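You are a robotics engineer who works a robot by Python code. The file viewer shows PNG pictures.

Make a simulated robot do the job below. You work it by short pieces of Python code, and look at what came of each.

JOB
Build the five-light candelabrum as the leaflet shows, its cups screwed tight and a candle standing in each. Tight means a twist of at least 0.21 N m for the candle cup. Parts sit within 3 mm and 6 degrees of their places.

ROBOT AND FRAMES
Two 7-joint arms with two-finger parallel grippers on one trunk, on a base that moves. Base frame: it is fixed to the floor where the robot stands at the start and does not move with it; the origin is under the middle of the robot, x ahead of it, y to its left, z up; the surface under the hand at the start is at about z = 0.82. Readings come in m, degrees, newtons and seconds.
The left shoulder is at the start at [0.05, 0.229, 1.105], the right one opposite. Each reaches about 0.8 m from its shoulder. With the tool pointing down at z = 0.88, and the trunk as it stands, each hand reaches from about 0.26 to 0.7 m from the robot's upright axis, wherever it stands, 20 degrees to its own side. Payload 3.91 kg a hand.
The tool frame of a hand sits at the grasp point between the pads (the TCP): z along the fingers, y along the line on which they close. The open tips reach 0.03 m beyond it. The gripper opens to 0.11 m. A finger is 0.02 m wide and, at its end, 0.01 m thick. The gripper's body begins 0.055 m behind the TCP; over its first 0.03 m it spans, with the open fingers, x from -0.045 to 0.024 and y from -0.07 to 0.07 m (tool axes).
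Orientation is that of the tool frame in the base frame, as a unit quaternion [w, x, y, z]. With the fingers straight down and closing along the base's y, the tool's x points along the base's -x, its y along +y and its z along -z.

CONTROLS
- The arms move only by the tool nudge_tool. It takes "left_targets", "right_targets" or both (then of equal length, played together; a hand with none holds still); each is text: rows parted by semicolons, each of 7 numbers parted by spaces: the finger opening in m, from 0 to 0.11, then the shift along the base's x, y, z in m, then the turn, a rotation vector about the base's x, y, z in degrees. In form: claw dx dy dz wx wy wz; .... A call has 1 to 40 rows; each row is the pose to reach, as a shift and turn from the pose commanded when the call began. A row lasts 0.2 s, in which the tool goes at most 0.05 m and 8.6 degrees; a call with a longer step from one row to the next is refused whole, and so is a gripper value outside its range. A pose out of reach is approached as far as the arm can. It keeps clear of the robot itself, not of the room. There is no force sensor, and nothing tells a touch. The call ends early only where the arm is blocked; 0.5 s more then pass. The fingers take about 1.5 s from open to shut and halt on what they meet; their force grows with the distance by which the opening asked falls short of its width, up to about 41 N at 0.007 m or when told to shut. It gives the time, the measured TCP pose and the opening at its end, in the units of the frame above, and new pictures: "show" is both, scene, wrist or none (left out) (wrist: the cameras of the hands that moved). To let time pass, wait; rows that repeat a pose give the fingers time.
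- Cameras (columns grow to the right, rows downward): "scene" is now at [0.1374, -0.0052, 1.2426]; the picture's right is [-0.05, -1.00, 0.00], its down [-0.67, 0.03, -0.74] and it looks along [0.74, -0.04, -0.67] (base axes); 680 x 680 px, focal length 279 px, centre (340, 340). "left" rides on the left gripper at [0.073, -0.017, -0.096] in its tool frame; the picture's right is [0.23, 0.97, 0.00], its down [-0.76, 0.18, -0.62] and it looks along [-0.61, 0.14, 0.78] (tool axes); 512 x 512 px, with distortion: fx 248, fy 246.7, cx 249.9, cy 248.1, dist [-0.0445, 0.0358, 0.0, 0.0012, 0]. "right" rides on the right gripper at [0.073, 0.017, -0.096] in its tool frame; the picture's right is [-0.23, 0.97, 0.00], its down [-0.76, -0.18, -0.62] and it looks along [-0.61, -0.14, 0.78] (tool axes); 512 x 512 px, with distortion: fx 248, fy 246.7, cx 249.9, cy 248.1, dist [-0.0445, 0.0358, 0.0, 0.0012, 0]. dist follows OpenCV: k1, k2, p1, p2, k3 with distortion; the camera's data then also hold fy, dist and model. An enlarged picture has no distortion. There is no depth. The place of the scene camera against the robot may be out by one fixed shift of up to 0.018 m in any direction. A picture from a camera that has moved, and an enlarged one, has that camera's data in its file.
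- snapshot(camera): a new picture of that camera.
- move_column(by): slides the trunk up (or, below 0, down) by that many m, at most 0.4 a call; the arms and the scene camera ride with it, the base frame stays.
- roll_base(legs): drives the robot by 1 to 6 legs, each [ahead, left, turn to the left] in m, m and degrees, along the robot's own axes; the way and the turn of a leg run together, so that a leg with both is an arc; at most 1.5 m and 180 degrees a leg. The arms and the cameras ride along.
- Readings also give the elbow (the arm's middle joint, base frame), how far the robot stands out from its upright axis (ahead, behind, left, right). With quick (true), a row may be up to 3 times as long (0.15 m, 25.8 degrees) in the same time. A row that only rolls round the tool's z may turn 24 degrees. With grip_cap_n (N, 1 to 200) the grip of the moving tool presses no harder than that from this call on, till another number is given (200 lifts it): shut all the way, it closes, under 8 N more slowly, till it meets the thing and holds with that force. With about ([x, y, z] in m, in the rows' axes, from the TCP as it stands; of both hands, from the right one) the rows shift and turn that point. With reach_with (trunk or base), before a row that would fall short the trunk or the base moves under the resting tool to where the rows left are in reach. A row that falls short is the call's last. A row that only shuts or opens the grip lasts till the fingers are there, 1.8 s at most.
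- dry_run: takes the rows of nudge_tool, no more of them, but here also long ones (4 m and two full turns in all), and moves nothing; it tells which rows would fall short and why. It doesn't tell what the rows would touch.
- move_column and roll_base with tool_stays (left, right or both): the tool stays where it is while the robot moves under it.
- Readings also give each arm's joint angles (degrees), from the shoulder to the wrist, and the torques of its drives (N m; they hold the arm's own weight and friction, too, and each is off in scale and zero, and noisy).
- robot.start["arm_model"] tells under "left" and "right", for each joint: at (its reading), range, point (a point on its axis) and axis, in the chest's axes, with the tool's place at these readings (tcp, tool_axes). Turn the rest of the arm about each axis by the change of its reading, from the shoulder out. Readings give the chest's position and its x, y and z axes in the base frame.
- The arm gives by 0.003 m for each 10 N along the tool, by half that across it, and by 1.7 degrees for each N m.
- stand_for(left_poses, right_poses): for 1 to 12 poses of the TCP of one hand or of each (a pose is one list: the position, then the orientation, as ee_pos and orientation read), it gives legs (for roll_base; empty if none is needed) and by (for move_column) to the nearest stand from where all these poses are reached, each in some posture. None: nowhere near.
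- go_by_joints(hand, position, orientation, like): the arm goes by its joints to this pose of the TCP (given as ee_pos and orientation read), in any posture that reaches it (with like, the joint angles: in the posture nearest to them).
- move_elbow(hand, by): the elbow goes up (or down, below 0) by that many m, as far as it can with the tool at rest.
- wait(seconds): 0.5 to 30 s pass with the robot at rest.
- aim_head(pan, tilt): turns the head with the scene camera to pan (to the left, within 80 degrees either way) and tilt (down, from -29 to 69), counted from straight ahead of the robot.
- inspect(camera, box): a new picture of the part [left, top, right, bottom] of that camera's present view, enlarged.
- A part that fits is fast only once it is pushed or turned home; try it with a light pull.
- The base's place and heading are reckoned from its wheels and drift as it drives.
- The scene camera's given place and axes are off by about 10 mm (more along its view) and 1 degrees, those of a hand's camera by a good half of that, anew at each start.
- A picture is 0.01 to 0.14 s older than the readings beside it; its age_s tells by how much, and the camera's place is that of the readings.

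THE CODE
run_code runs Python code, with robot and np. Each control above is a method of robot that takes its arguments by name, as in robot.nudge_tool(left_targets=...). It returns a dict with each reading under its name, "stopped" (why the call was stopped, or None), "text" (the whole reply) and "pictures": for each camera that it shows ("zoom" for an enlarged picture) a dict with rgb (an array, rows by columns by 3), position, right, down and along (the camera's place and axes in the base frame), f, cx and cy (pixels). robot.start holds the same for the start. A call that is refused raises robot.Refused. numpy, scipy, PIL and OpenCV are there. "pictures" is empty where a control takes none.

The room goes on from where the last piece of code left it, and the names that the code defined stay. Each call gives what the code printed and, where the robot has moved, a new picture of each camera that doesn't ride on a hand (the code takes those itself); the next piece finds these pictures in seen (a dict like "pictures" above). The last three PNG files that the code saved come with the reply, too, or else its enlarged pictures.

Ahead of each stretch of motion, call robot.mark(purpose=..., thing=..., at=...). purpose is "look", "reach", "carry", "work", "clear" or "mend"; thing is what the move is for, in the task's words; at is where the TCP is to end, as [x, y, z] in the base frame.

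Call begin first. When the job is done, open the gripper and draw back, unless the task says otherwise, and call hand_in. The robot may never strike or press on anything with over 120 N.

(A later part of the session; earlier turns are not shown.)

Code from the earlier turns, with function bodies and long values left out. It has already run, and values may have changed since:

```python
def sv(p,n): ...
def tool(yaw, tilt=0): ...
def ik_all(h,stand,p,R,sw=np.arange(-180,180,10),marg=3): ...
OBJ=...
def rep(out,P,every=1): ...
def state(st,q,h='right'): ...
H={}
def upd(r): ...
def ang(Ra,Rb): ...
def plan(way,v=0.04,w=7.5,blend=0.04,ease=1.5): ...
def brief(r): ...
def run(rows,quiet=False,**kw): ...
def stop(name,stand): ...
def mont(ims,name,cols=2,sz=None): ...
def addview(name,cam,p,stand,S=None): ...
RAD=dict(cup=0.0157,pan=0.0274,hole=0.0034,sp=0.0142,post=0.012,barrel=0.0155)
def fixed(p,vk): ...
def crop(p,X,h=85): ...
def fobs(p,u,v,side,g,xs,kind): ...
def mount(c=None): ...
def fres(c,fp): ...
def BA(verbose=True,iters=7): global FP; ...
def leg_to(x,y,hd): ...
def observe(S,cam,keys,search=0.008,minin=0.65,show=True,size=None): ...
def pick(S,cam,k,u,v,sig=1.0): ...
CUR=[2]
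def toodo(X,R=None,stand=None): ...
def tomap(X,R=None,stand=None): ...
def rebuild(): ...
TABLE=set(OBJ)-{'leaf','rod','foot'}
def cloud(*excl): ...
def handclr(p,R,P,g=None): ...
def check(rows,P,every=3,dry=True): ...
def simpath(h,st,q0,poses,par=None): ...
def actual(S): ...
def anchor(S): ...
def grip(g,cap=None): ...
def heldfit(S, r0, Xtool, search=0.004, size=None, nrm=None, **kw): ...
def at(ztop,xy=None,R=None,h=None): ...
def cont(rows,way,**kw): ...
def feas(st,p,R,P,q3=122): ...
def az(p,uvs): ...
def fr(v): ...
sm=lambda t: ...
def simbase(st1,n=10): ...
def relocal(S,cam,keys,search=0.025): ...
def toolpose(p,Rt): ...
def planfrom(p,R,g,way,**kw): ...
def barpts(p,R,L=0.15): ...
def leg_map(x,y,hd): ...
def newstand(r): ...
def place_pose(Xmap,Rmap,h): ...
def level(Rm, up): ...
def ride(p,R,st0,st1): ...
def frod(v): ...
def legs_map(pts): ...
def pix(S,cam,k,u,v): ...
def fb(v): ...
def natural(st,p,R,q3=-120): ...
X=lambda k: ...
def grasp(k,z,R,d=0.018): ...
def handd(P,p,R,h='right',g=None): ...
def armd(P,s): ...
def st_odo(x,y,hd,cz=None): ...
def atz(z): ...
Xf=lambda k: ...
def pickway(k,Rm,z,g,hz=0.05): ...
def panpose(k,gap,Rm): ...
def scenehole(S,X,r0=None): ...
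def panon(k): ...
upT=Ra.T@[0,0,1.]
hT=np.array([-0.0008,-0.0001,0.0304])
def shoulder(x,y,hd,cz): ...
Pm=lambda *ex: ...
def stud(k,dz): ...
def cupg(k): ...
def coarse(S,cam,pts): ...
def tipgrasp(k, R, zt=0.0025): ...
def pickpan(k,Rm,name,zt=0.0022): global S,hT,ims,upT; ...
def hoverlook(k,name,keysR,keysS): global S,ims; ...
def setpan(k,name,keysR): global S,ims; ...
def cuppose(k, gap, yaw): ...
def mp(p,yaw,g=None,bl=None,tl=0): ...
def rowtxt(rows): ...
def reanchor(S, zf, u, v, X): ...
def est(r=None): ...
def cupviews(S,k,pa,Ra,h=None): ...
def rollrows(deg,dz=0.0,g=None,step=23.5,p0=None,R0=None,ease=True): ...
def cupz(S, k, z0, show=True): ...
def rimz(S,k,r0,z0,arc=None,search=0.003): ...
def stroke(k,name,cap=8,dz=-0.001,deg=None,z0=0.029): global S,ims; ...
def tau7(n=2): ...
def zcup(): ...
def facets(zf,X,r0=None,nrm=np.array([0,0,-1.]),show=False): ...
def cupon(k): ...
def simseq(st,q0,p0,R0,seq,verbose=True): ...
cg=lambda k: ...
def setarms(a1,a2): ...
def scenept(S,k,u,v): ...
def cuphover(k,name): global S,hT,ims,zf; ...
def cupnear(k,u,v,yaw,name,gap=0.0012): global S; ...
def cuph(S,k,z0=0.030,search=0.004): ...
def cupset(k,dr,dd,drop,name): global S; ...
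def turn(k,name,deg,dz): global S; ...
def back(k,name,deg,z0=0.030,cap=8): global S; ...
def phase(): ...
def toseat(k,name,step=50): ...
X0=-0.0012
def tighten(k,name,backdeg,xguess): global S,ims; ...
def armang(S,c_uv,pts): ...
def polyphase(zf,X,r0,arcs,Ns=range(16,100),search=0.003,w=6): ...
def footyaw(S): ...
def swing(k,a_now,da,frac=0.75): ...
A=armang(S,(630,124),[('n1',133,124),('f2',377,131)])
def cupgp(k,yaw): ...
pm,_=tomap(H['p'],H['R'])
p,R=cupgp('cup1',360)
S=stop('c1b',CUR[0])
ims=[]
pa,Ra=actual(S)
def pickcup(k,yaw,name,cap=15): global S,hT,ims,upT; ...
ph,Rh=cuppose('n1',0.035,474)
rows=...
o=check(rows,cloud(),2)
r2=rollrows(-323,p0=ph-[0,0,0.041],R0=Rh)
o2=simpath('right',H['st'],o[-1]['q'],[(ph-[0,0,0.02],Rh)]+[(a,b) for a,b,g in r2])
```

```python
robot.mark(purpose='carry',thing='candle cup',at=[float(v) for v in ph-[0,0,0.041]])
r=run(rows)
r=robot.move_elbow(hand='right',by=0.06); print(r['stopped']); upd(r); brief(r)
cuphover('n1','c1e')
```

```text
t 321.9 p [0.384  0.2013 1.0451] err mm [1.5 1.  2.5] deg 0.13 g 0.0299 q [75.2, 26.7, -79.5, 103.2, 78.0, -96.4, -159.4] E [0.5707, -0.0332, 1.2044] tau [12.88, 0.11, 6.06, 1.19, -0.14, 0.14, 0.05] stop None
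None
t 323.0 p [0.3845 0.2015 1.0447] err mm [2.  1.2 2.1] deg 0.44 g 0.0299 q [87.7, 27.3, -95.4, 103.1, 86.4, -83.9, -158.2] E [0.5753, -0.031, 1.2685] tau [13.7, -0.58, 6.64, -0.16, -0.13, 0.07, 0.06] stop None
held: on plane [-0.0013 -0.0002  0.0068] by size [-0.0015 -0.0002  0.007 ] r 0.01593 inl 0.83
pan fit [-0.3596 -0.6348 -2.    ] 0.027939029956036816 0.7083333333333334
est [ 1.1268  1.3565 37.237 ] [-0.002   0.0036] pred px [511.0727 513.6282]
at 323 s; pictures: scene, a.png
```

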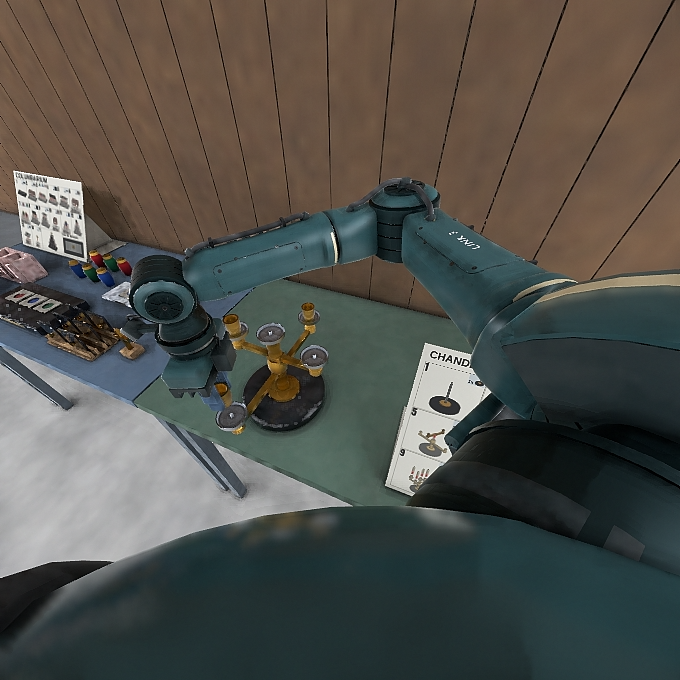

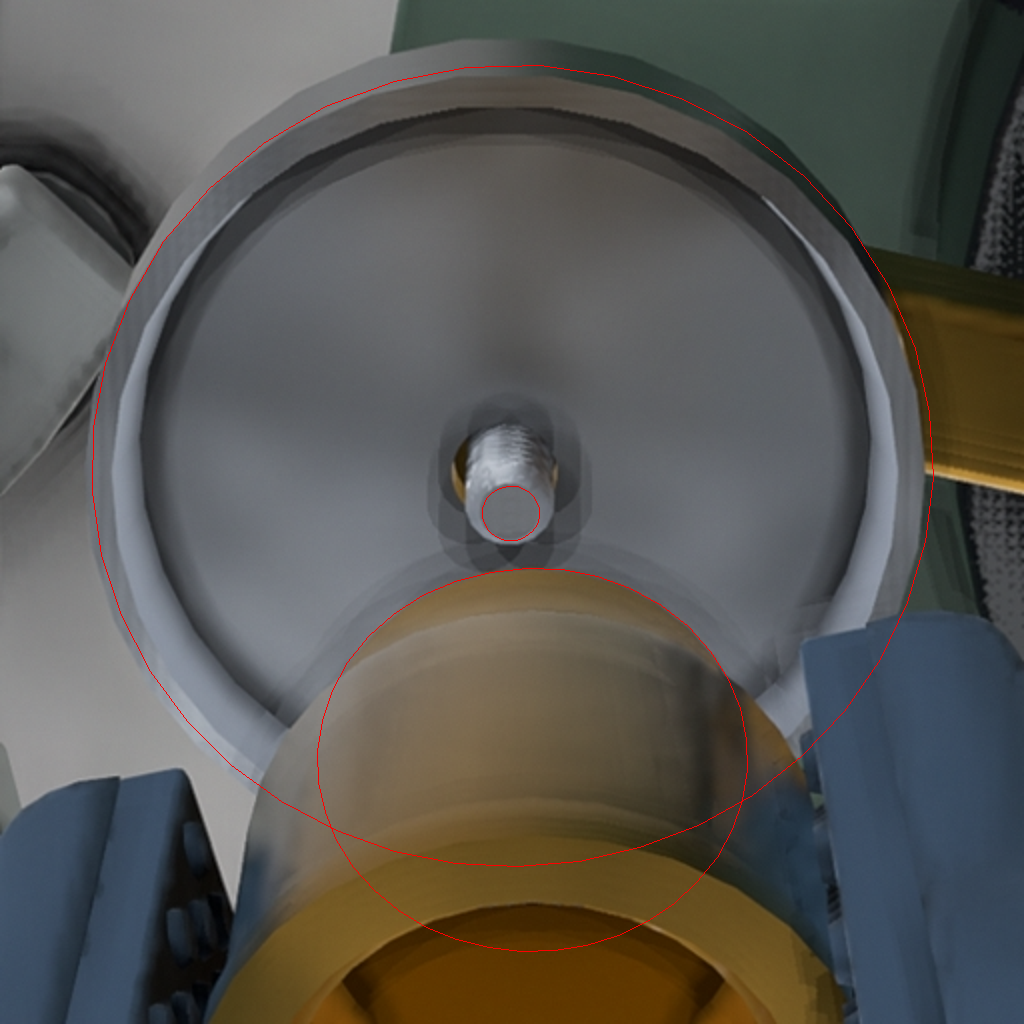

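```python
rt,dn=cupnear('n1',510,513,474,'c1f'); ims=[]; h=cuph(S,'n1',0.037)
```

```text
shift by sight [ 0.1 -0.   0. ] anchor [1.3 1.2 2.3] tilt [-0.002   0.0036]
t 324.3 p [0.3824 0.199  1.0086] err mm [-0.1 -1.4 -0.3] deg 0.30 g 0.0299 q [83.9, 26.9, -97.5, 102.4, 82.3, -80.9, -157.4] E [0.5741, -0.0312, 1.2501] tau [13.57, 0.23, 6.19, 0.78, -0.11, 0.08, 0.07] stop None
est [-0.802  -1.2592  1.1371] right -1.02 down 1.08 [-0.002   0.0036]
pred pan px [513.7259 432.6955]
cup-pan 0.0384 [0.0358 0.0006 0.6417] [-0.0026  0.0012  0.625 ]
at 324 s; pictures: scene, a.png, b.png
```

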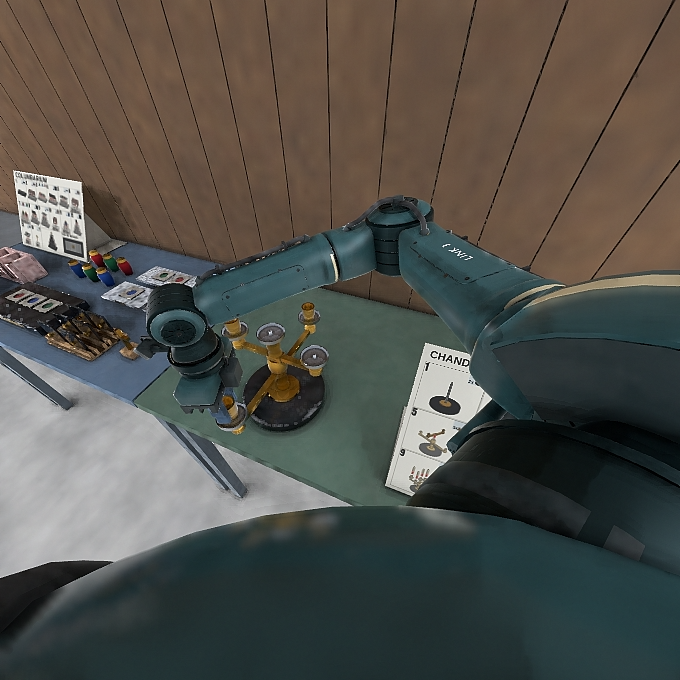

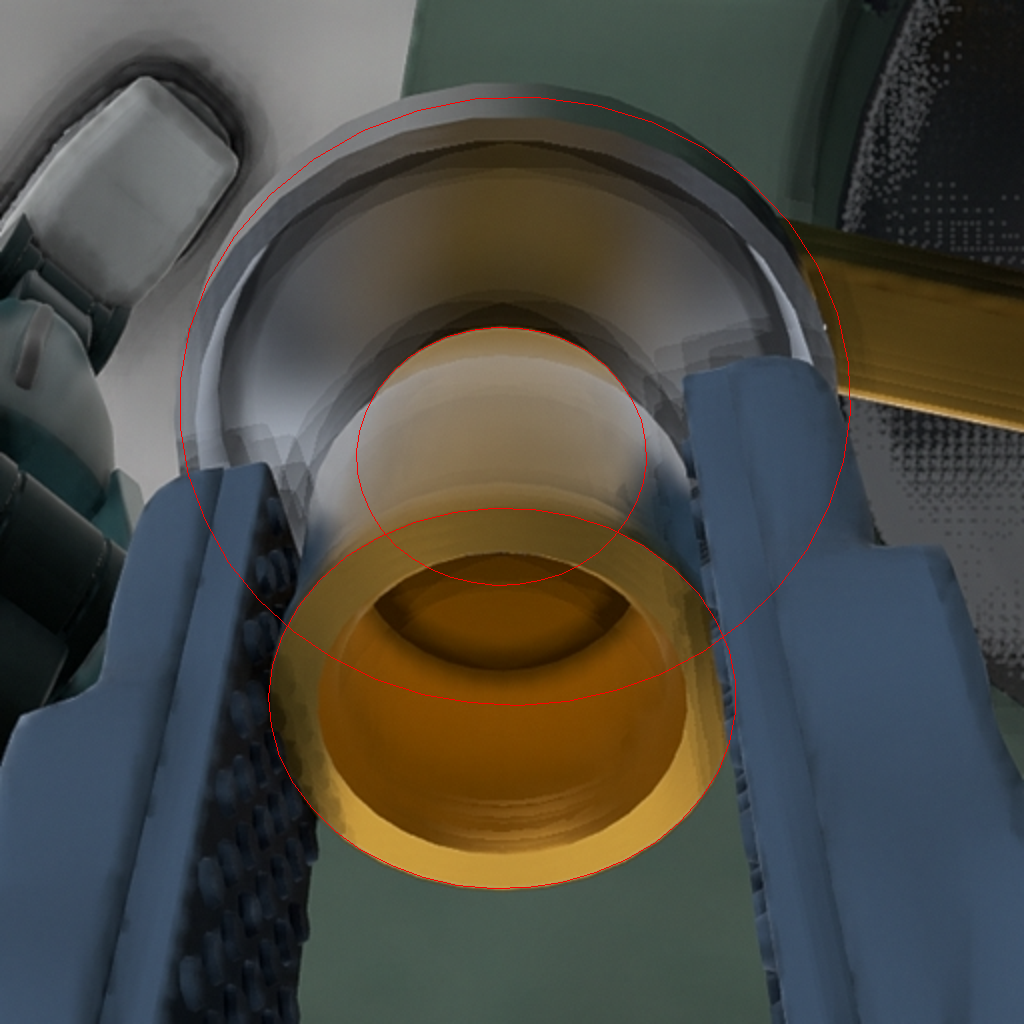

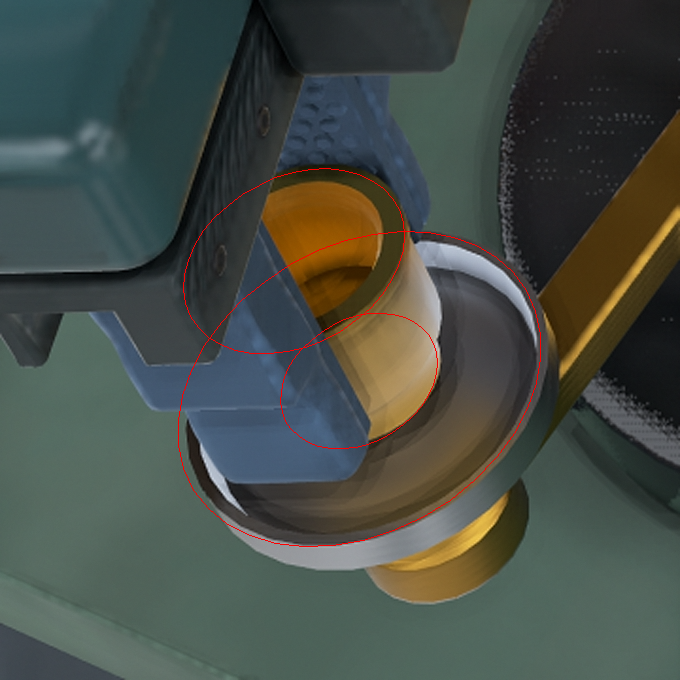

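```python
h=cupset('n1',0.0009,-0.0002,0.0074,'c1g'); mont(ims,'a.png',5,250); sv(cupz(S,'n1',0),'b.png')
```

```text
t 325.8 p [0.3817 0.1998 1.0031] err mm [-1.7 -0.9  1.6] deg 0.26 g 0.0299 q [83.3, 26.8, -97.8, 102.0, 81.6, -80.4, -157.6] E [0.5702, -0.0287, 1.2455] tau [11.9, 1.24, 4.52, -0.14, -0.27, -0.23, 0.03] stop None
moved [-0.7  0.8 -5.5]
held: on plane [-0.0014 -0.0002  0.0069] by size [-0.0015 -0.0002  0.007 ] r 0.01593 inl 0.85
cup-pan 0.0338 [0.0305 0.0008 0.575 ] [-0.0032  0.0012  0.625 ]
at 326 s; pictures: scene, a.png, b.png
```

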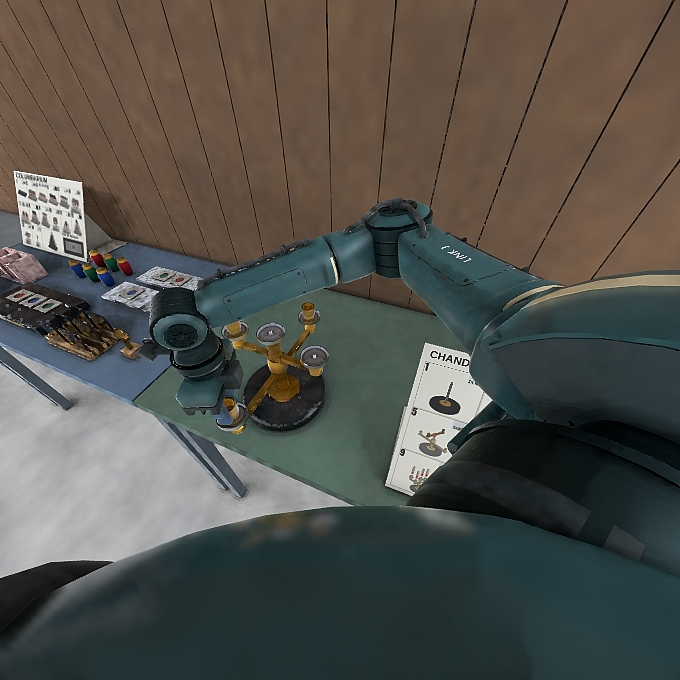

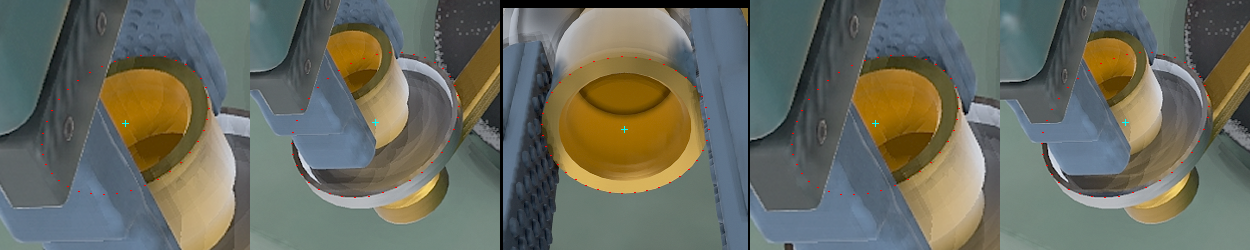

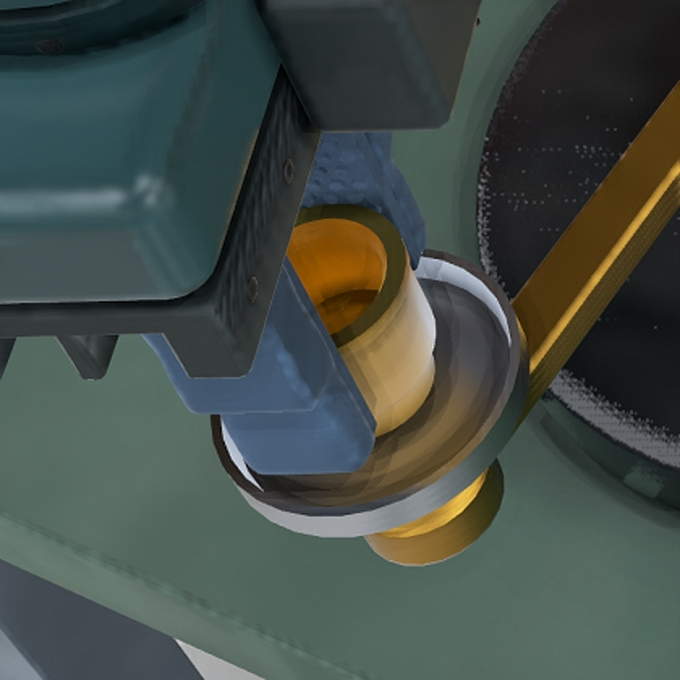

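```python
def back(k,name,deg,z0=0.030,cap=8):
    global S
    run([(H['p'],H['R'],0.037)],quiet=True); run(rollrows(deg),quiet=True)
    S=stop(name,CUR[0]); hs,hp,_=heldfit(S,RAD['cup'],[X0,-0.0002,hT[2]],search=0.003,nrm=upT); h=cuph(S,k,z0)
    e=(hs+hp)/2-[X0,-0.0002,0]; assert np.linalg.norm(e[:2])<0.003
    p1=H['p']+H['R']@np.array([e[0],e[1],0])*0.6
    run([(p1,H['R'],0.0)],grip_cap_n=cap); return h
def armclr(): return armd(cloud('wall'),state(H['st'],H['q']))
robot.mark(purpose='work',thing='screw the candle cup on',at=[float(v) for v in H['p']])
ims=[]; tot=0
d=163-H['q'][6]; tot+=d; turn('n1','c1h',d,-0.0003); print('arm clr',armclr())
h1=back('n1','c1i',H['q'][6]+163,0.030)
assert h1<h-0.0004
d=163-H['q'][6]; tot+=d; turn('n1','c1j',d,-0.0009); print('arm clr',armclr())
h2=back('n1','c1k',H['q'][6]+163,0.029)
d=163-H['q'][6]; tot+=d; turn('n1','c1l',d,-0.0009); print('arm clr',armclr(),tot)
mont(ims,'a.png',4,250)
```

```text
t 329.3 p [0.3821 0.1989 1.0014] err mm [-1.3 -1.8  0.2] deg 0.29 g 0.0294 q [67.7, 26.3, -78.7, 102.0, 70.6, -94.8, 159.7] E [0.5624, -0.04, 1.1738] tau [12.81, 0.37, 5.2, 1.05, 0.01, -0.33, 0.03] stop None
held: on plane [-0.0019 -0.0003  0.0069] by size [-0.0015 -0.0002  0.0064] r 0.01603 inl 0.79
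arm clr 0.05068613172436228
held: on plane [-0.0033 -0.0012  0.0069] by size [-0.002  -0.0009  0.005 ] r 0.01623 inl 0.75
cup-pan 0.0329 [0.0299 0.0011 0.6   ] [-0.0029  0.0013  0.6333]
t 334.2 p [0.3834 0.1982 1.0006] err mm [ 0.1 -1.5 -0.6] deg 0.09 g 0.0297 q [84.1, 26.5, -98.9, 101.9, 82.2, -79.9, -159.5] E [0.5747, -0.0281, 1.2445] tau [12.76, 0.12, 5.79, 0.44, 0.07, 0.1, 0.02] stop None
t 337.6 p [0.3827 0.1982 1.0005] err mm [-0.6 -1.5  0.2] deg 0.18 g 0.0293 q [67.6, 26.4, -79.0, 101.9, 70.7, -94.6, 159.3] E [0.5646, -0.0409, 1.1755] tau [12.42, 0.31, 5.85, 1.59, -0.06, -0.11, 0.11] stop None
held: on plane [-0.0022 -0.0005  0.0069] by size [-0.0011 -0.0003  0.0054] r 0.01617 inl 0.79
arm clr 0.0509394419514994
held: on plane [-0.0016 -0.0003  0.0069] by size [-0.0006 -0.0001  0.0055] r 0.01617 inl 0.76
cup-pan 0.0320 [0.0289 0.0011 0.6333] [-0.0031  0.0014  0.625 ]
t 342.4 p [0.3827 0.198  1.0006] err mm [-0.6 -1.8  0.3] deg 0.26 g 0.0297 q [84.2, 26.5, -99.2, 101.9, 82.2, -79.8, -159.3] E [0.5723, -0.0278, 1.2465] tau [12.84, 0.07, 5.88, 0.53, 0.01, 0.07, 0.11] stop None
t 345.8 p [0.3827 0.1976 1.0005] err mm [-0.6 -2.2  1.1] deg 0.22 g 0.0298 q [67.8, 26.3, -79.2, 101.8, 70.7, -94.6, 159.4] E [0.5637, -0.0399, 1.1704] tau [12.4, 0.12, 6.12, 2.04, 0.01, 0.13, 0.15] stop None
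held: on plane [-0.0016 -0.0004  0.0069] by size [-0.0009 -0.0003  0.0058] r 0.01612 inl 0.79
arm clr 0.05094754633186908 965.4000000000001
at 346 s; pictures: scene, a.png
```

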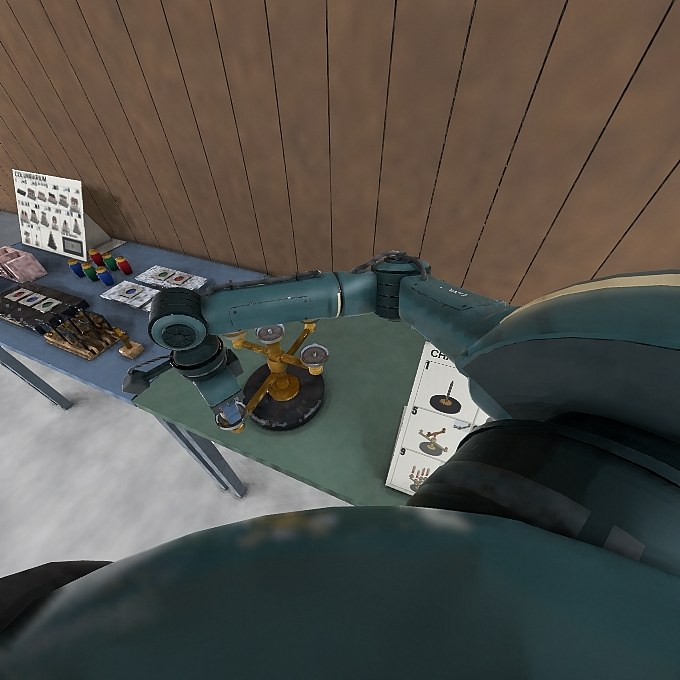

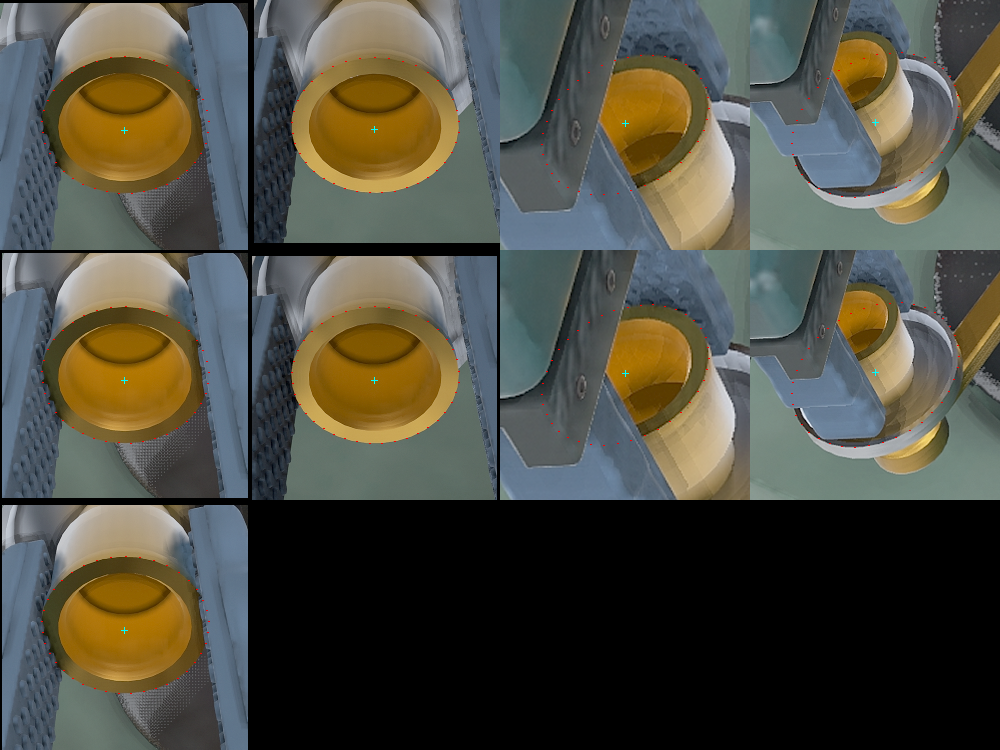

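```python
def finish(k,name,tot,pre=1075):
    global S,ims
    ims=[]; back(k,name+'m',225,0.028); ph0=phase(); g0=H['r']['right_opening']
    d=pre-tot; r=turn(k,name+'n',d,-0.0003); tot+=d; ph1=phase(); dp=(ph1-ph0+5.625)%11.25-5.625; print('slip',round(dp,2),g0,r['right_opening'])
    if abs(dp)>1.0 or r['right_joint torques'][6]>0.2: print('seated early'); return tot,False
    t=0
    while H['q'][6]<150:
        st=10 if t<0.18 else 4
        q0=H['q'][6]; r=run(rollrows(-st,step=5,ease=False),quiet=True,grip_cap_n=30); tot+=st; t=r['right_joint torques'][6]
        print('  total %.0f dq %.1f tau %.2f g %.4f phase %.2f'%(tot,H['q'][6]-q0,t,r['right_opening'],phase()))
        if t>0.41: break
    S=stop(name+'t',CUR[0]); cuph(S,k,0.028,search=0.006); observe(S,'scene',[j for j in ('n1','f2','rod','n2') if 'cup_'+j not in OBJ and j!=k]); mont(ims,'a.png',4,250)
    return tot,t>0.41
print(finish('n1','c1',tot))
```

```text
held: on plane [-0.0017 -0.0011  0.0069] by size [-0.0005 -0.0008  0.0051] r 0.01621 inl 0.76
cup-pan 0.0310 [0.0285 0.001  0.6667] [-0.0026  0.0012  0.5333]
t 349.9 p [0.3825 0.1972 1.0004] err mm [-0.7 -3.   1. ] deg 0.37 g 0.0304 q [80.1, 26.9, -94.3, 101.6, 79.7, -83.5, -62.9] E [0.5717, -0.03, 1.229] tau [12.75, 0.11, 5.58, 0.87, -0.04, -0.08, 0.07] stop None
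t 351.5 p [0.3825 0.1975 1.    ] err mm [-0.7 -2.7  0.9] deg 0.19 g 0.0293 q [75.3, 27.0, -88.4, 101.8, 76.2, -87.7, 45.9] E [0.5726, -0.0347, 1.204] tau [11.67, 0.2, 5.6, 0.88, 0.08, 0.06, 0.17] stop None
held: on plane [-0.0016 -0.0004  0.0069] by size [-0.0009 -0.0003  0.0059] r 0.01611 inl 0.79
slip -4.28 0.0304 0.0293
seated early
(np.float64(1075.0), False)
at 352 s; pictures: scene, 1180_zoom.png, 1184_zoom.png, 1186_zoom.png
```

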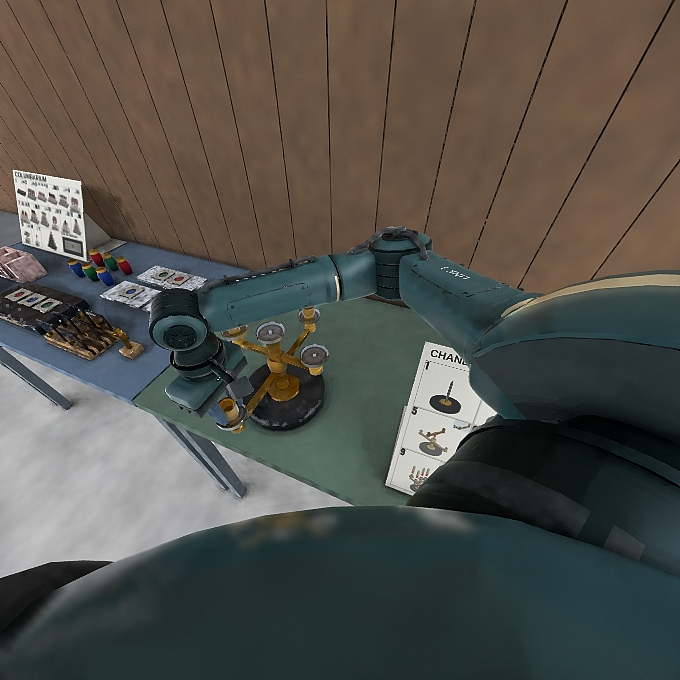

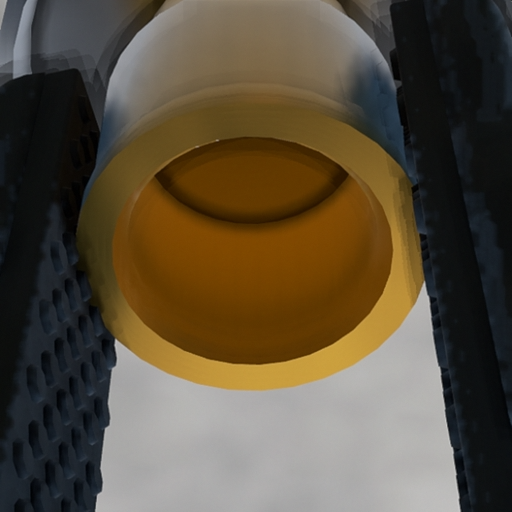

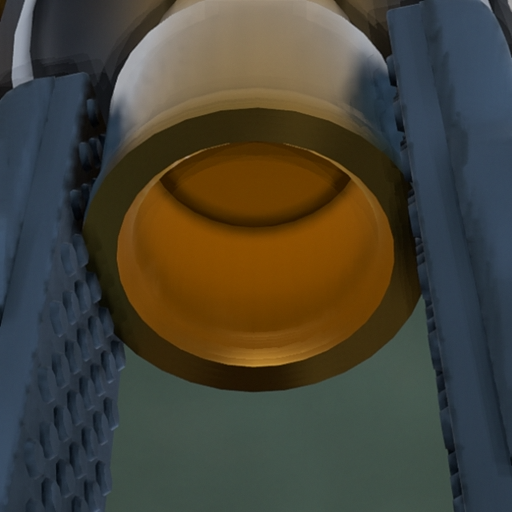

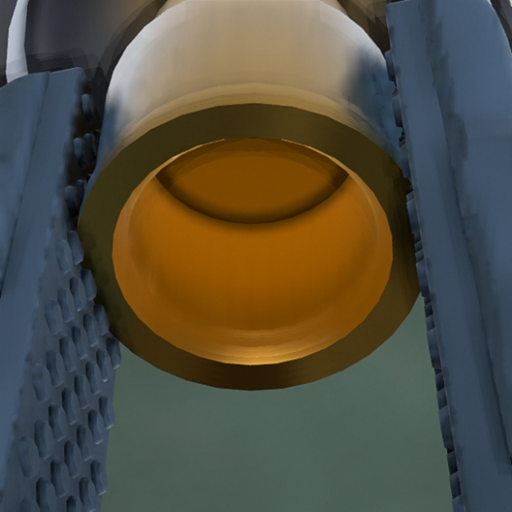

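```python
def feel(k,name,tot,t=0):
    global S,ims
    ims=[]
    while H['q'][6]<150:
        st=9 if t<0.19 else 4
        q0=H['q'][6]; r=run(rollrows(-st,step=5,ease=False),quiet=True,grip_cap_n=30); tot+=st; t=r['right_joint torques'][6]
        print('  total %.0f dq %.1f tau %.2f g %.4f phase %.2f'%(tot,H['q'][6]-q0,t,r['right_opening'],phase()))
        if t>0.41: break
    S=stop(name+'t',CUR[0]); cuph(S,k,0.028,search=0.006); observe(S,'scene',[j for j in ('n1','f2','rod','n2') if 'cup_'+j not in OBJ and j!=k]); mont(ims,'a.png',4,250)
    return tot,t
print(feel('n1','c1',1075,0.17)); brief(H['r'])
```

```text
total 1084 dq 8.8 tau 0.10 g 0.0292 phase -1.95
  total 1093 dq 8.5 tau 0.25 g 0.0292 phase -1.93
  total 1097 dq 4.1 tau 0.21 g 0.0292 phase -2.01
  total 1101 dq 4.1 tau 0.30 g 0.0292 phase -2.00
  total 1105 dq 3.6 tau 0.37 g 0.0292 phase -1.94
  total 1109 dq 3.9 tau 0.50 g 0.0292 phase -1.96
cup-pan 0.0306 [0.0293 0.0002 0.825 ] [-0.0013  0.0004  0.5167]
(1109, 0.5)
t 355.6 p [0.3827 0.1983 0.9999] err mm [-0.5 -1.9  0.8] deg 0.39 g 0.0292 q [73.1, 26.9, -86.0, 101.6, 74.4, -89.3, 78.9] E [0.5682, -0.0369, 1.1987] tau [11.58, 0.6, 5.21, 1.31, 0.33, -0.46, 0.5] stop None
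at 356 s; pictures: scene, a.png
```

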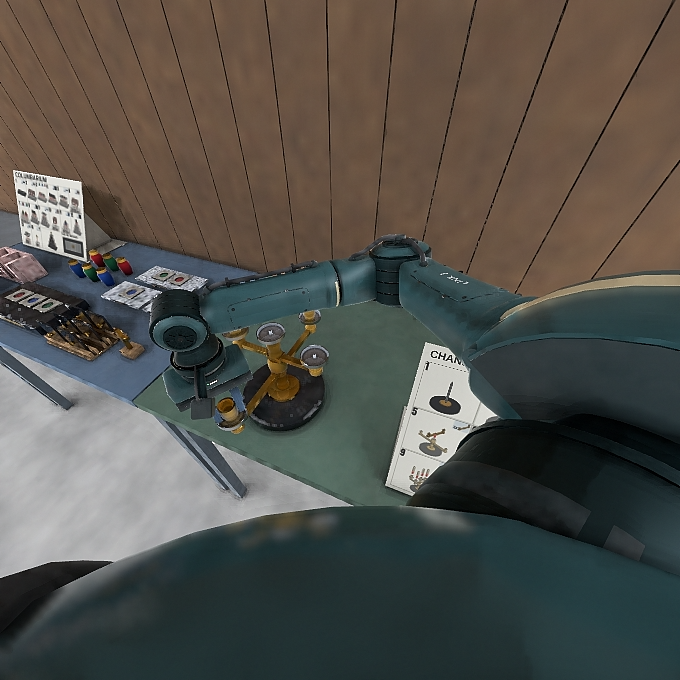

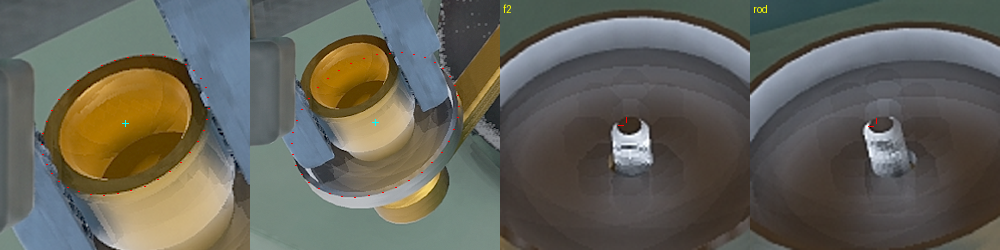

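```python
cupon('n1')
robot.mark(purpose='work',thing='set the long arm square',at=[float(v) for v in H['p']+[0,-0.004,0]])
swing('n1',-1.6,1.55,frac=1.0)
robot.mark(purpose='clear',thing='candle cup',at=[float(v) for v in H['p']+[0,0,0.05]])
r=grip(0.046,200); setarms(0,0.5)
S=stop('c1q',CUR[0]); ims=[]; observe(S,'scene',['f2','rod']); cuph(S,'n1',0.0285,0.006); mont(ims,'a.png',4,250)
pm,Ra=tomap(H['p'],H['R']); y0=np.degrees(np.arctan2(Ra[1,0],Ra[0,0]))%360; print(pm,y0,H['q'])
P=cloud('cup5')
for yw in (170,180,200,225,250,270,290):
    p,R=cupgp('cup5',yw); print(yw,'%.3f'%min(handclr(p+[0,0,dz],R,P,0.048) for dz in (0,0.03,0.06,0.09,0.12,0.15,0.18)),end='; ')
for s in ik_all('right',H['st'],p,R,sw=np.arange(20,100,5)):
    if s['q'][2]<0 and s['q'][5]<0: print(int(s['sw']),s['q'].round().tolist(),s['E'].round(3),'%.3f'%armd(P,s))
```

```text
t 356.7 p [0.3819 0.1953 0.9981] err mm [-1.1 -0.9 -1. ] deg 0.05 g 0.0292 q [73.0, 27.4, -86.1, 102.6, 74.4, -89.3, 78.1] E [0.57, -0.039, 1.1983] tau [11.91, -0.06, 5.02, 2.08, 0.4, -0.06, 0.26] stop None
t 357.3 p [0.3825 0.1939 0.9991] err mm [-0.5 -2.3 -0. ] deg 0.38 g 0.0465 q [72.9, 27.5, -86.1, 102.7, 74.3, -89.4, 78.6] E [0.57, -0.039, 1.1983] tau [12.42, -0.68, 5.95, 1.05, 0.0, 0.06, 0.13] stop None
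cup-pan 0.0381 [0.0287 0.0004 0.825 ] [-0.0094  0.0011  0.35  ]
[0.3792 0.2092 0.9991] 236.5500000000001 [ 72.9  27.5 -86.1 102.7  74.3 -89.4  78.6]
170 0.025; 180 0.022; 200 0.017; 225 0.021; 250 0.009; 270 0.012; 290 0.007; 20 [-15.0, 104.0, -57.0, 97.0, 112.0, -18.0, -65.0] [ 0.591 -0.344  1.334] 0.064
25 [-1.0, 102.0, -67.0, 97.0, 105.0, -22.0, -61.0] [ 0.583 -0.36   1.328] 0.063
30 [16.0, 101.0, -81.0, 97.0, 100.0, -26.0, -59.0] [ 0.575 -0.375  1.321] 0.061
35 [35.0, 101.0, -96.0, 97.0, 96.0, -29.0, -58.0] [ 0.566 -0.389  1.312] 0.058
40 [53.0, 102.0, -110.0, 97.0, 92.0, -33.0, -57.0] [ 0.557 -0.402  1.303] 0.055
45 [68.0, 104.0, -121.0, 97.0, 89.0, -37.0, -57.0] [ 0.547 -0.414  1.292] 0.051
50 [80.0, 106.0, -129.0, 97.0, 86.0, -41.0, -58.0] [ 0.537 -0.425  1.28 ] 0.046
55 [89.0, 108.0, -135.0, 97.0, 83.0, -45.0, -58.0] [ 0.526 -0.434  1.267] 0.041
60 [96.0, 111.0, -139.0, 97.0, 80.0, -48.0, -59.0] [ 0.516 -0.442  1.254] 0.035
65 [103.0, 114.0, -141.0, 97.0, 78.0, -52.0, -60.0] [ 0.505 -0.449  1.24 ] 0.028
70 [108.0, 117.0, -142.0, 97.0, 75.0, -56.0, -61.0] [ 0.495 -0.453  1.225] 0.020
75 [113.0, 120.0, -143.0, 97.0, 72.0, -59.0, -62.0] [ 0.484 -0.457  1.21 ] 0.012
80 [117.0, 123.0, -143.0, 97.0, 70.0, -63.0, -64.0] [ 0.474 -0.458  1.194] 0.003
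85 [121.0, 126.0, -143.0, 97.0, 67.0, -67.0, -65.0] [ 0.464 -0.459  1.178] -0.006
90 [125.0, 129.0, -143.0, 97.0, 65.0, -70.0, -67.0] [ 0.454 -0.457  1.162] -0.015
95 [128.0, 132.0, -142.0, 97.0, 62.0, -73.0, -69.0] [ 0.444 -0.454  1.146] -0.024
at 357 s; pictures: scene, a.png
```

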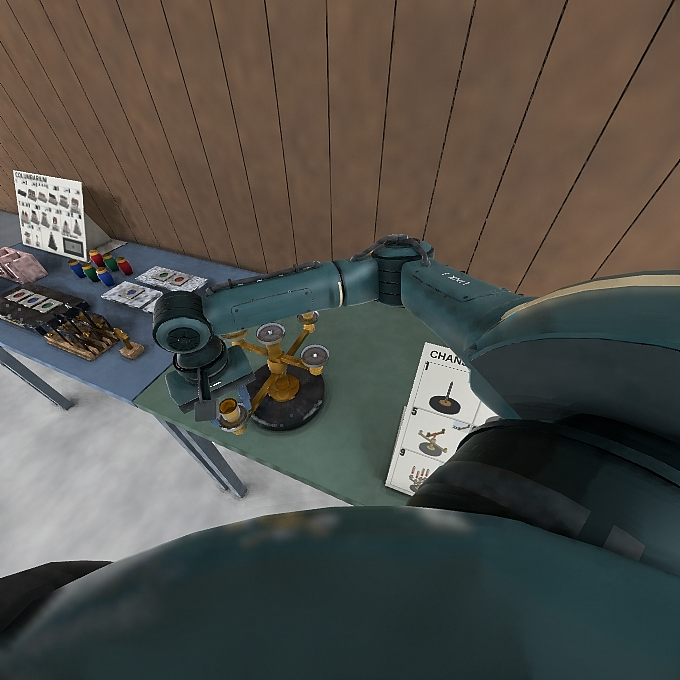

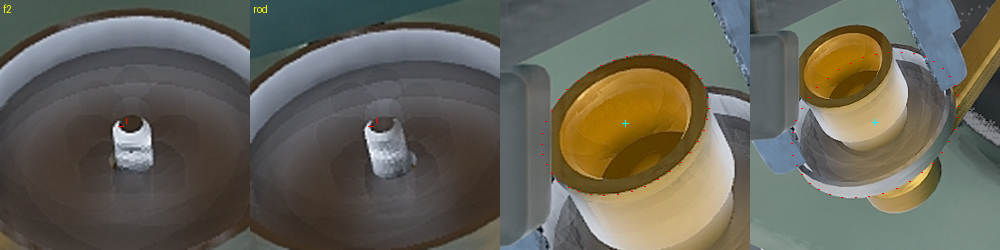

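```python
A=armang(S,(381,125),[('f2',132,125)]); setarms(0,A['f2'])
for yw in (140,150,160):
    p,R=cupgp('cup5',yw); print(yw,'%.3f'%min(handclr(p+[0,0,dz],R,P,0.048) for dz in (0,0.03,0.06,0.09,0.12,0.15,0.18)),end='; ')
p,R=cupgp('cup5',160); c5=Xf('cup5')
rows=plan([mp(pm+[0,0,0.075],236,0.046,0.025),mp([0.50,0.08,1.135],215,0.048,0.08),mp([0.68,-0.07,1.125],185,None,0.08),mp([c5[0]+0.016,c5[1]+0.005,1.06],160,None,0.05),mp([c5[0]+0.008,c5[1],0.96],160,None,0.03),(p+[0,0,0.034],R,0.048)],v=0.045,w=8,ease=2)
print(len(rows)); o=check(cont(rows,[(p,)]),cloud('cup5','cup_n1'),2)
```

```text
f2 [ 0.0009 -0.0953 -0.0276] r 0.0953 angle 0.55
140 0.024; 150 0.022; 160 0.024; 21
0 [0.383 0.196 1.01 ] [74, 27, -86, 103, 76, -90, 78] E [ 0.57 -0.04  1.2 ] sw 98 arm 0.081 hand 0.017 err 0.000
2 [0.394 0.183 1.08 ] [82, 31, -82, 107, 84, -96, 82] E [ 0.59 -0.05  1.24] sw 97 arm 0.112 hand 0.080 err 0.000
4 [0.449 0.12  1.109] [85, 47, -80, 118, 90, -97, 87] E [ 0.62 -0.12  1.26] sw 96 arm 0.128 hand 0.071 err 0.000
6 [0.507 0.057 1.129] [88, 63, -80, 124, 94, -98, 87] E [ 0.63 -0.21  1.28] sw 95 arm 0.140 hand 0.087 err 0.000
8 [ 0.571 -0.003  1.131] [89, 79, -80, 124, 95, -97, 82] E [ 0.62 -0.3   1.28] sw 94 arm 0.143 hand 0.064 err 0.000
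10 [ 0.634 -0.064  1.126] [88, 91, -81, 119, 93, -96, 76] E [ 0.59 -0.36  1.28] sw 93 arm 0.144 hand 0.071 err 0.000
12 [ 0.675 -0.139  1.109] [87, 104, -84, 115, 92, -93, 72] E [ 0.55 -0.41  1.29] sw 91 arm 0.147 hand 0.104 err 0.000
14 [ 0.686 -0.222  1.081] [84, 116, -88, 114, 91, -86, 69] E [ 0.5  -0.46  1.29] sw 86 arm 0.160 hand 0.094 err 0.000
16 [ 0.69  -0.283  1.026] [83, 122, -99, 110, 89, -75, 67] E [ 0.47 -0.47  1.29] sw 78 arm 0.129 hand 0.053 err 0.000
18 [ 0.682 -0.287  0.938] [83, 117, -116, 105, 84, -59, 69] E [ 0.49 -0.46  1.29] sw 66 arm 0.074 hand 0.027 err 0.000
20 [ 0.676 -0.287  0.896] [82, 112, -124, 102, 83, -49, 72] E [ 0.51 -0.45  1.28] sw 58 arm 0.053 hand 0.024 err 0.000
22 [ 0.676 -0.287  0.862] [80, 106, -129, 98, 85, -41, 73] E [ 0.54 -0.43  1.28] sw 50 arm 0.045 hand 0.024 err 0.000
min arm 0.045 (row 22) hand 0.017 (row 0)
every row is in reach
at 357 s; pictures: scene
```

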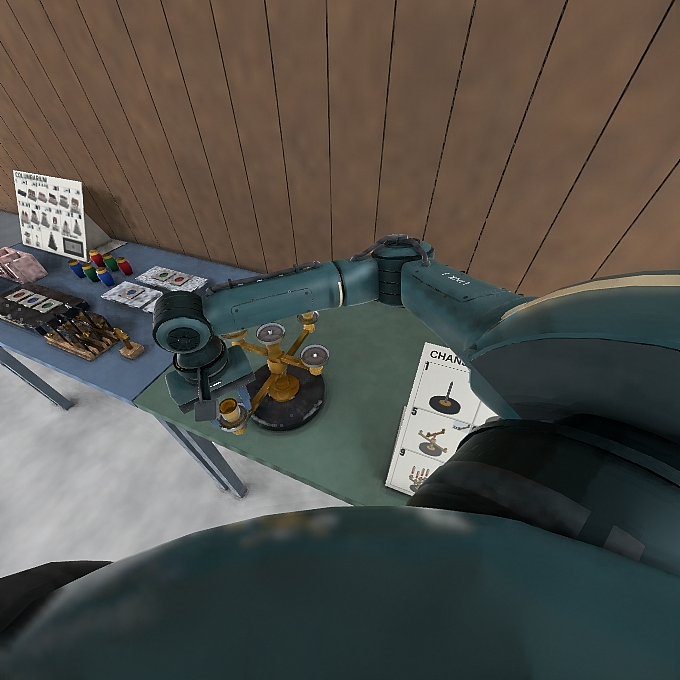

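```python
robot.mark(purpose='reach',thing='candle cup',at=[float(v) for v in p])
r=run(rows)
S=stop('c5b',CUR[0]); ims=[]; observe(S,'right',['cup5'],search=0.005); BA(False); pa,Ra=actual(S); print((toodo(pa)-H['p'])*1000,ang(toodo(pa,Ra)[1],H['R']),H['st'])
sv(S['right'],'b.png'); mont(ims,'a.png',4,250)
o=check(plan([(p,)],v=0.018),cloud('cup5'),2,dry=False)
```

```text
t 361.8 p [ 0.6739 -0.2899  0.8954] err mm [-1.8 -3.  -0.4] deg 0.41 g 0.0476 q [76.2, 111.4, -120.2, 102.5, 85.6, -46.8, 71.4] E [0.5159, -0.44, 1.2917] tau [-0.68, 2.89, 4.31, -0.02, -0.06, 0.06, 0.1] stop None
cup5 [ 0.6929 -0.2626  0.8553] r 0.0159 inl 1.00 
[-2.5355 -1.8819 -0.4248] 0.4074912187174655 (0.0991, -0.1223, 57.628999637712624, 1.2772)
0 [ 0.676 -0.287  0.891] [75, 110, -120, 102, 85, -46, 72] E [ 0.52 -0.44  1.29] sw 54 arm 0.054 hand 0.024 err 0.000
2 [ 0.676 -0.287  0.866] [73, 106, -123, 99, 87, -40, 73] E [ 0.54 -0.42  1.29] sw 48 arm 0.048 hand 0.024 err 0.000
3 [ 0.676 -0.287  0.862] [71, 105, -123, 98, 87, -39, 73] E [ 0.54 -0.42  1.29] sw 47 arm 0.048 hand 0.024 err 0.000
min arm 0.048 (row 3) hand 0.024 (row 2)
at 362 s; pictures: scene, b.png, a.png
```

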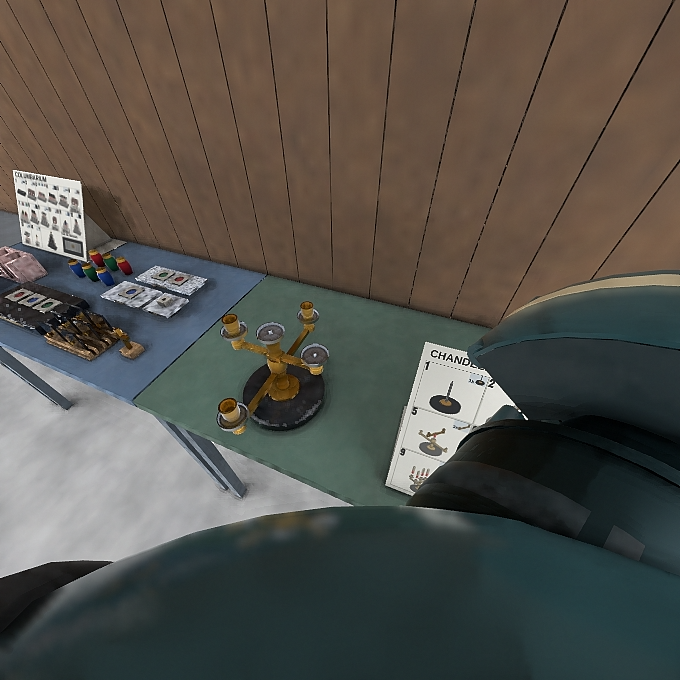

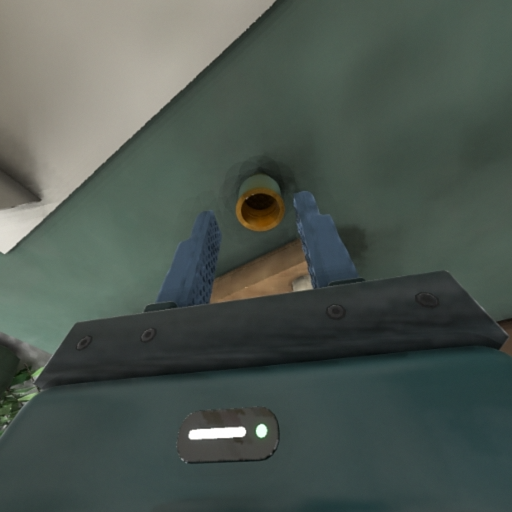

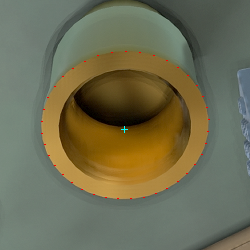

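```python
pickcup('cup5',160,'c5'); mont(ims,'a.png',4,250)
YW=340
ph,Rh=cuppose('f2',0.035,YW); f2=Xf('f2')
rows=plan([mp([c5[0]+0.008,c5[1],0.96],160,None,0.03),mp([c5[0]+0.018,c5[1]+0.02,1.07],165,None,0.05),mp([0.685,-0.05,1.11],240,None,0.08),mp([f2[0]+0.02,f2[1]-0.015,1.115],325,None,0.02),(ph,Rh)],v=0.04,w=14,ease=2.5)
print(len(rows)); o=check(rows,cloud(),2)
r2=rollrows(-(163-o[-1]['q'][6]),p0=ph-[0,0,0.041],R0=Rh); o2=simpath('right',H['st'],o[-1]['q'],[(ph-[0,0,0.02],Rh)]+[(a,b) for a,b,g in r2]); rep(o2,cloud('pan_f2','arm2'),4)
```

```text
anchor shift mm [-2.5 -1.9 -0.4] deg 0.41
t 362.8 p [ 0.6767 -0.2876  0.8622] err mm [ 0.9 -0.5  0.4] deg 0.19 g 0.0443 q [75.5, 105.2, -126.1, 97.5, 86.7, -39.9, 72.7] E [0.5396, -0.4214, 1.2848] tau [0.05, 3.47, 3.79, -0.13, -0.01, 0.07, 0.06] stop None
cup5 [ 0.6919 -0.2623  0.8553] r 0.0158 inl 1.00 
anchor shift mm [ 1.5 -0.3  0.1] deg 0.24
held: on plane [ 0.0004 -0.0004  0.0066] by size [ 0.     -0.0005  0.0071] r 0.01588 inl 1.00
off axis [ 0.35 -0.38  6.57]
t 364.4 p [ 0.6755 -0.2882  0.8623] err mm [-0.3 -1.1  0.4] deg 0.15 g 0.0303 q [75.3, 105.3, -126.1, 98.0, 86.1, -39.8, 73.3] E [0.5389, -0.422, 1.2825] tau [0.45, 3.36, 3.76, -0.04, -0.02, 0.02, 0.02] stop None
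held: on plane [-0.0026 -0.0003  0.0068] by size [-0.0022 -0.0002  0.0062] r 0.01604 inl 0.78
hT [-0.0024 -0.0002  0.0065] [-0.0024 -0.0017 -1.    ]
20
0 [ 0.676 -0.287  0.87 ] [74, 107, -123, 99, 86, -41, 73] E [ 0.54 -0.43  1.29] sw 49 arm 0.049 hand 0.023 err 0.000
2 [ 0.682 -0.288  0.931] [72, 114, -111, 105, 88, -52, 70] E [ 0.51 -0.45  1.3 ] sw 59 arm 0.076 hand 0.022 err 0.000
4 [ 0.69  -0.279  1.01 ] [72, 120, -96, 109, 91, -67, 66] E [ 0.48 -0.46  1.32] sw 69 arm 0.126 hand 0.045 err 0.000
6 [ 0.693 -0.239  1.074] [73, 118, -83, 112, 94, -80, 57] E [ 0.49 -0.46  1.32] sw 79 arm 0.168 hand 0.089 err 0.000
8 [ 0.686 -0.167  1.091] [74, 108, -77, 113, 93, -86, 41] E [ 0.53 -0.43  1.3 ] sw 84 arm 0.166 hand 0.101 err 0.000
10 [ 0.674 -0.099  1.104] [75, 97, -73, 113, 92, -91, 24] E [ 0.57 -0.38  1.29] sw 89 arm 0.149 hand 0.093 err 0.000
12 [ 0.646 -0.04   1.111] [76, 87, -71, 114, 91, -95, 7] E [ 0.6  -0.34  1.27] sw 93 arm 0.137 hand 0.085 err 0.000
14 [0.605 0.011 1.113] [78, 77, -71, 116, 90, -97, -9] E [ 0.62 -0.29  1.26] sw 96 arm 0.129 hand 0.100 err 0.000
16 [0.563 0.061 1.114] [80, 66, -73, 115, 90, -99, -27] E [ 0.63 -0.23  1.26] sw 97 arm 0.124 hand 0.073 err 0.000
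18 [0.535 0.09  1.095] [80, 59, -76, 115, 87, -97, -43] E [ 0.63 -0.19  1.25] sw 97 arm 0.118 hand 0.052 err 0.000
19 [0.532 0.093 1.09 ] [80, 59, -77, 115, 87, -96, -45] E [ 0.63 -0.19  1.25] sw 96 arm 0.118 hand 0.047 err 0.000
min arm 0.049 (row 0) hand 0.021 (row 1)
every row is in reach
0 [0.532 0.093 1.07 ] [79, 59, -79, 114, 85, -93, -45] E [ 0.63 -0.19  1.25] sw 95 arm 0.114 hand 0.051 err 0.000
4 [0.532 0.093 1.049] [76, 59, -81, 114, 83, -91, 36] E [ 0.63 -0.19  1.24] sw 94 arm 0.108 hand 0.054 err 0.000
8 [0.532 0.093 1.049] [76, 59, -80, 114, 82, -91, 128] E [ 0.63 -0.19  1.24] sw 94 arm 0.107 hand 0.046 err 0.000
10 [0.532 0.093 1.049] [76, 59, -80, 114, 82, -91, 163] E [ 0.63 -0.19  1.24] sw 94 arm 0.106 hand 0.047 err 0.000
at 364 s; pictures: scene, a.png
```

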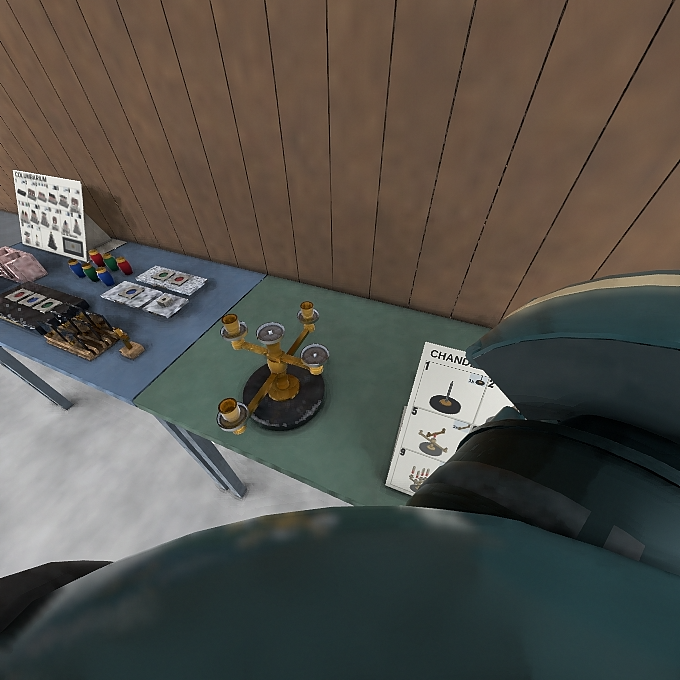

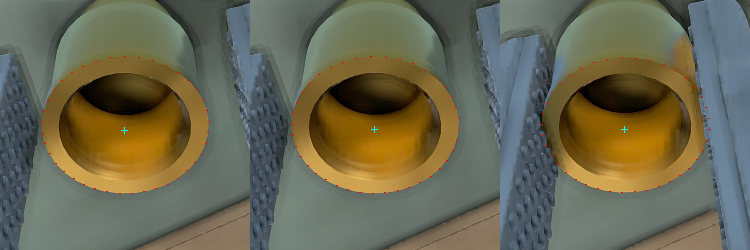

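```python
robot.mark(purpose='carry',thing='candle cup',at=[float(v) for v in ph-[0,0,0.041]])
r=run(rows,quick=True)
cuphover('f2','c5e')
```

```text
t 368.9 p [0.5328 0.0931 1.09  ] err mm [ 1.1  0.4 -0.5] deg 0.18 g 0.0302 q [79.1, 58.8, -76.8, 114.4, 86.6, -95.6, -45.4] E [0.6266, -0.1945, 1.2474] tau [11.34, 1.26, 6.21, 0.43, 0.03, 0.03, 0.08] stop None
held: on plane [-0.0024 -0.0002  0.0065] by size [-0.0022 -0.0002  0.0062] r 0.01600 inl 0.78
pan fit [-1.3527  0.9508 -2.    ] 0.02798843259345961 0.7833333333333333
est [-0.1306  0.7449 34.9086] [-0.0024  0.0021] pred px [506.6726 517.6855]
at 369 s; pictures: scene, a.png
```

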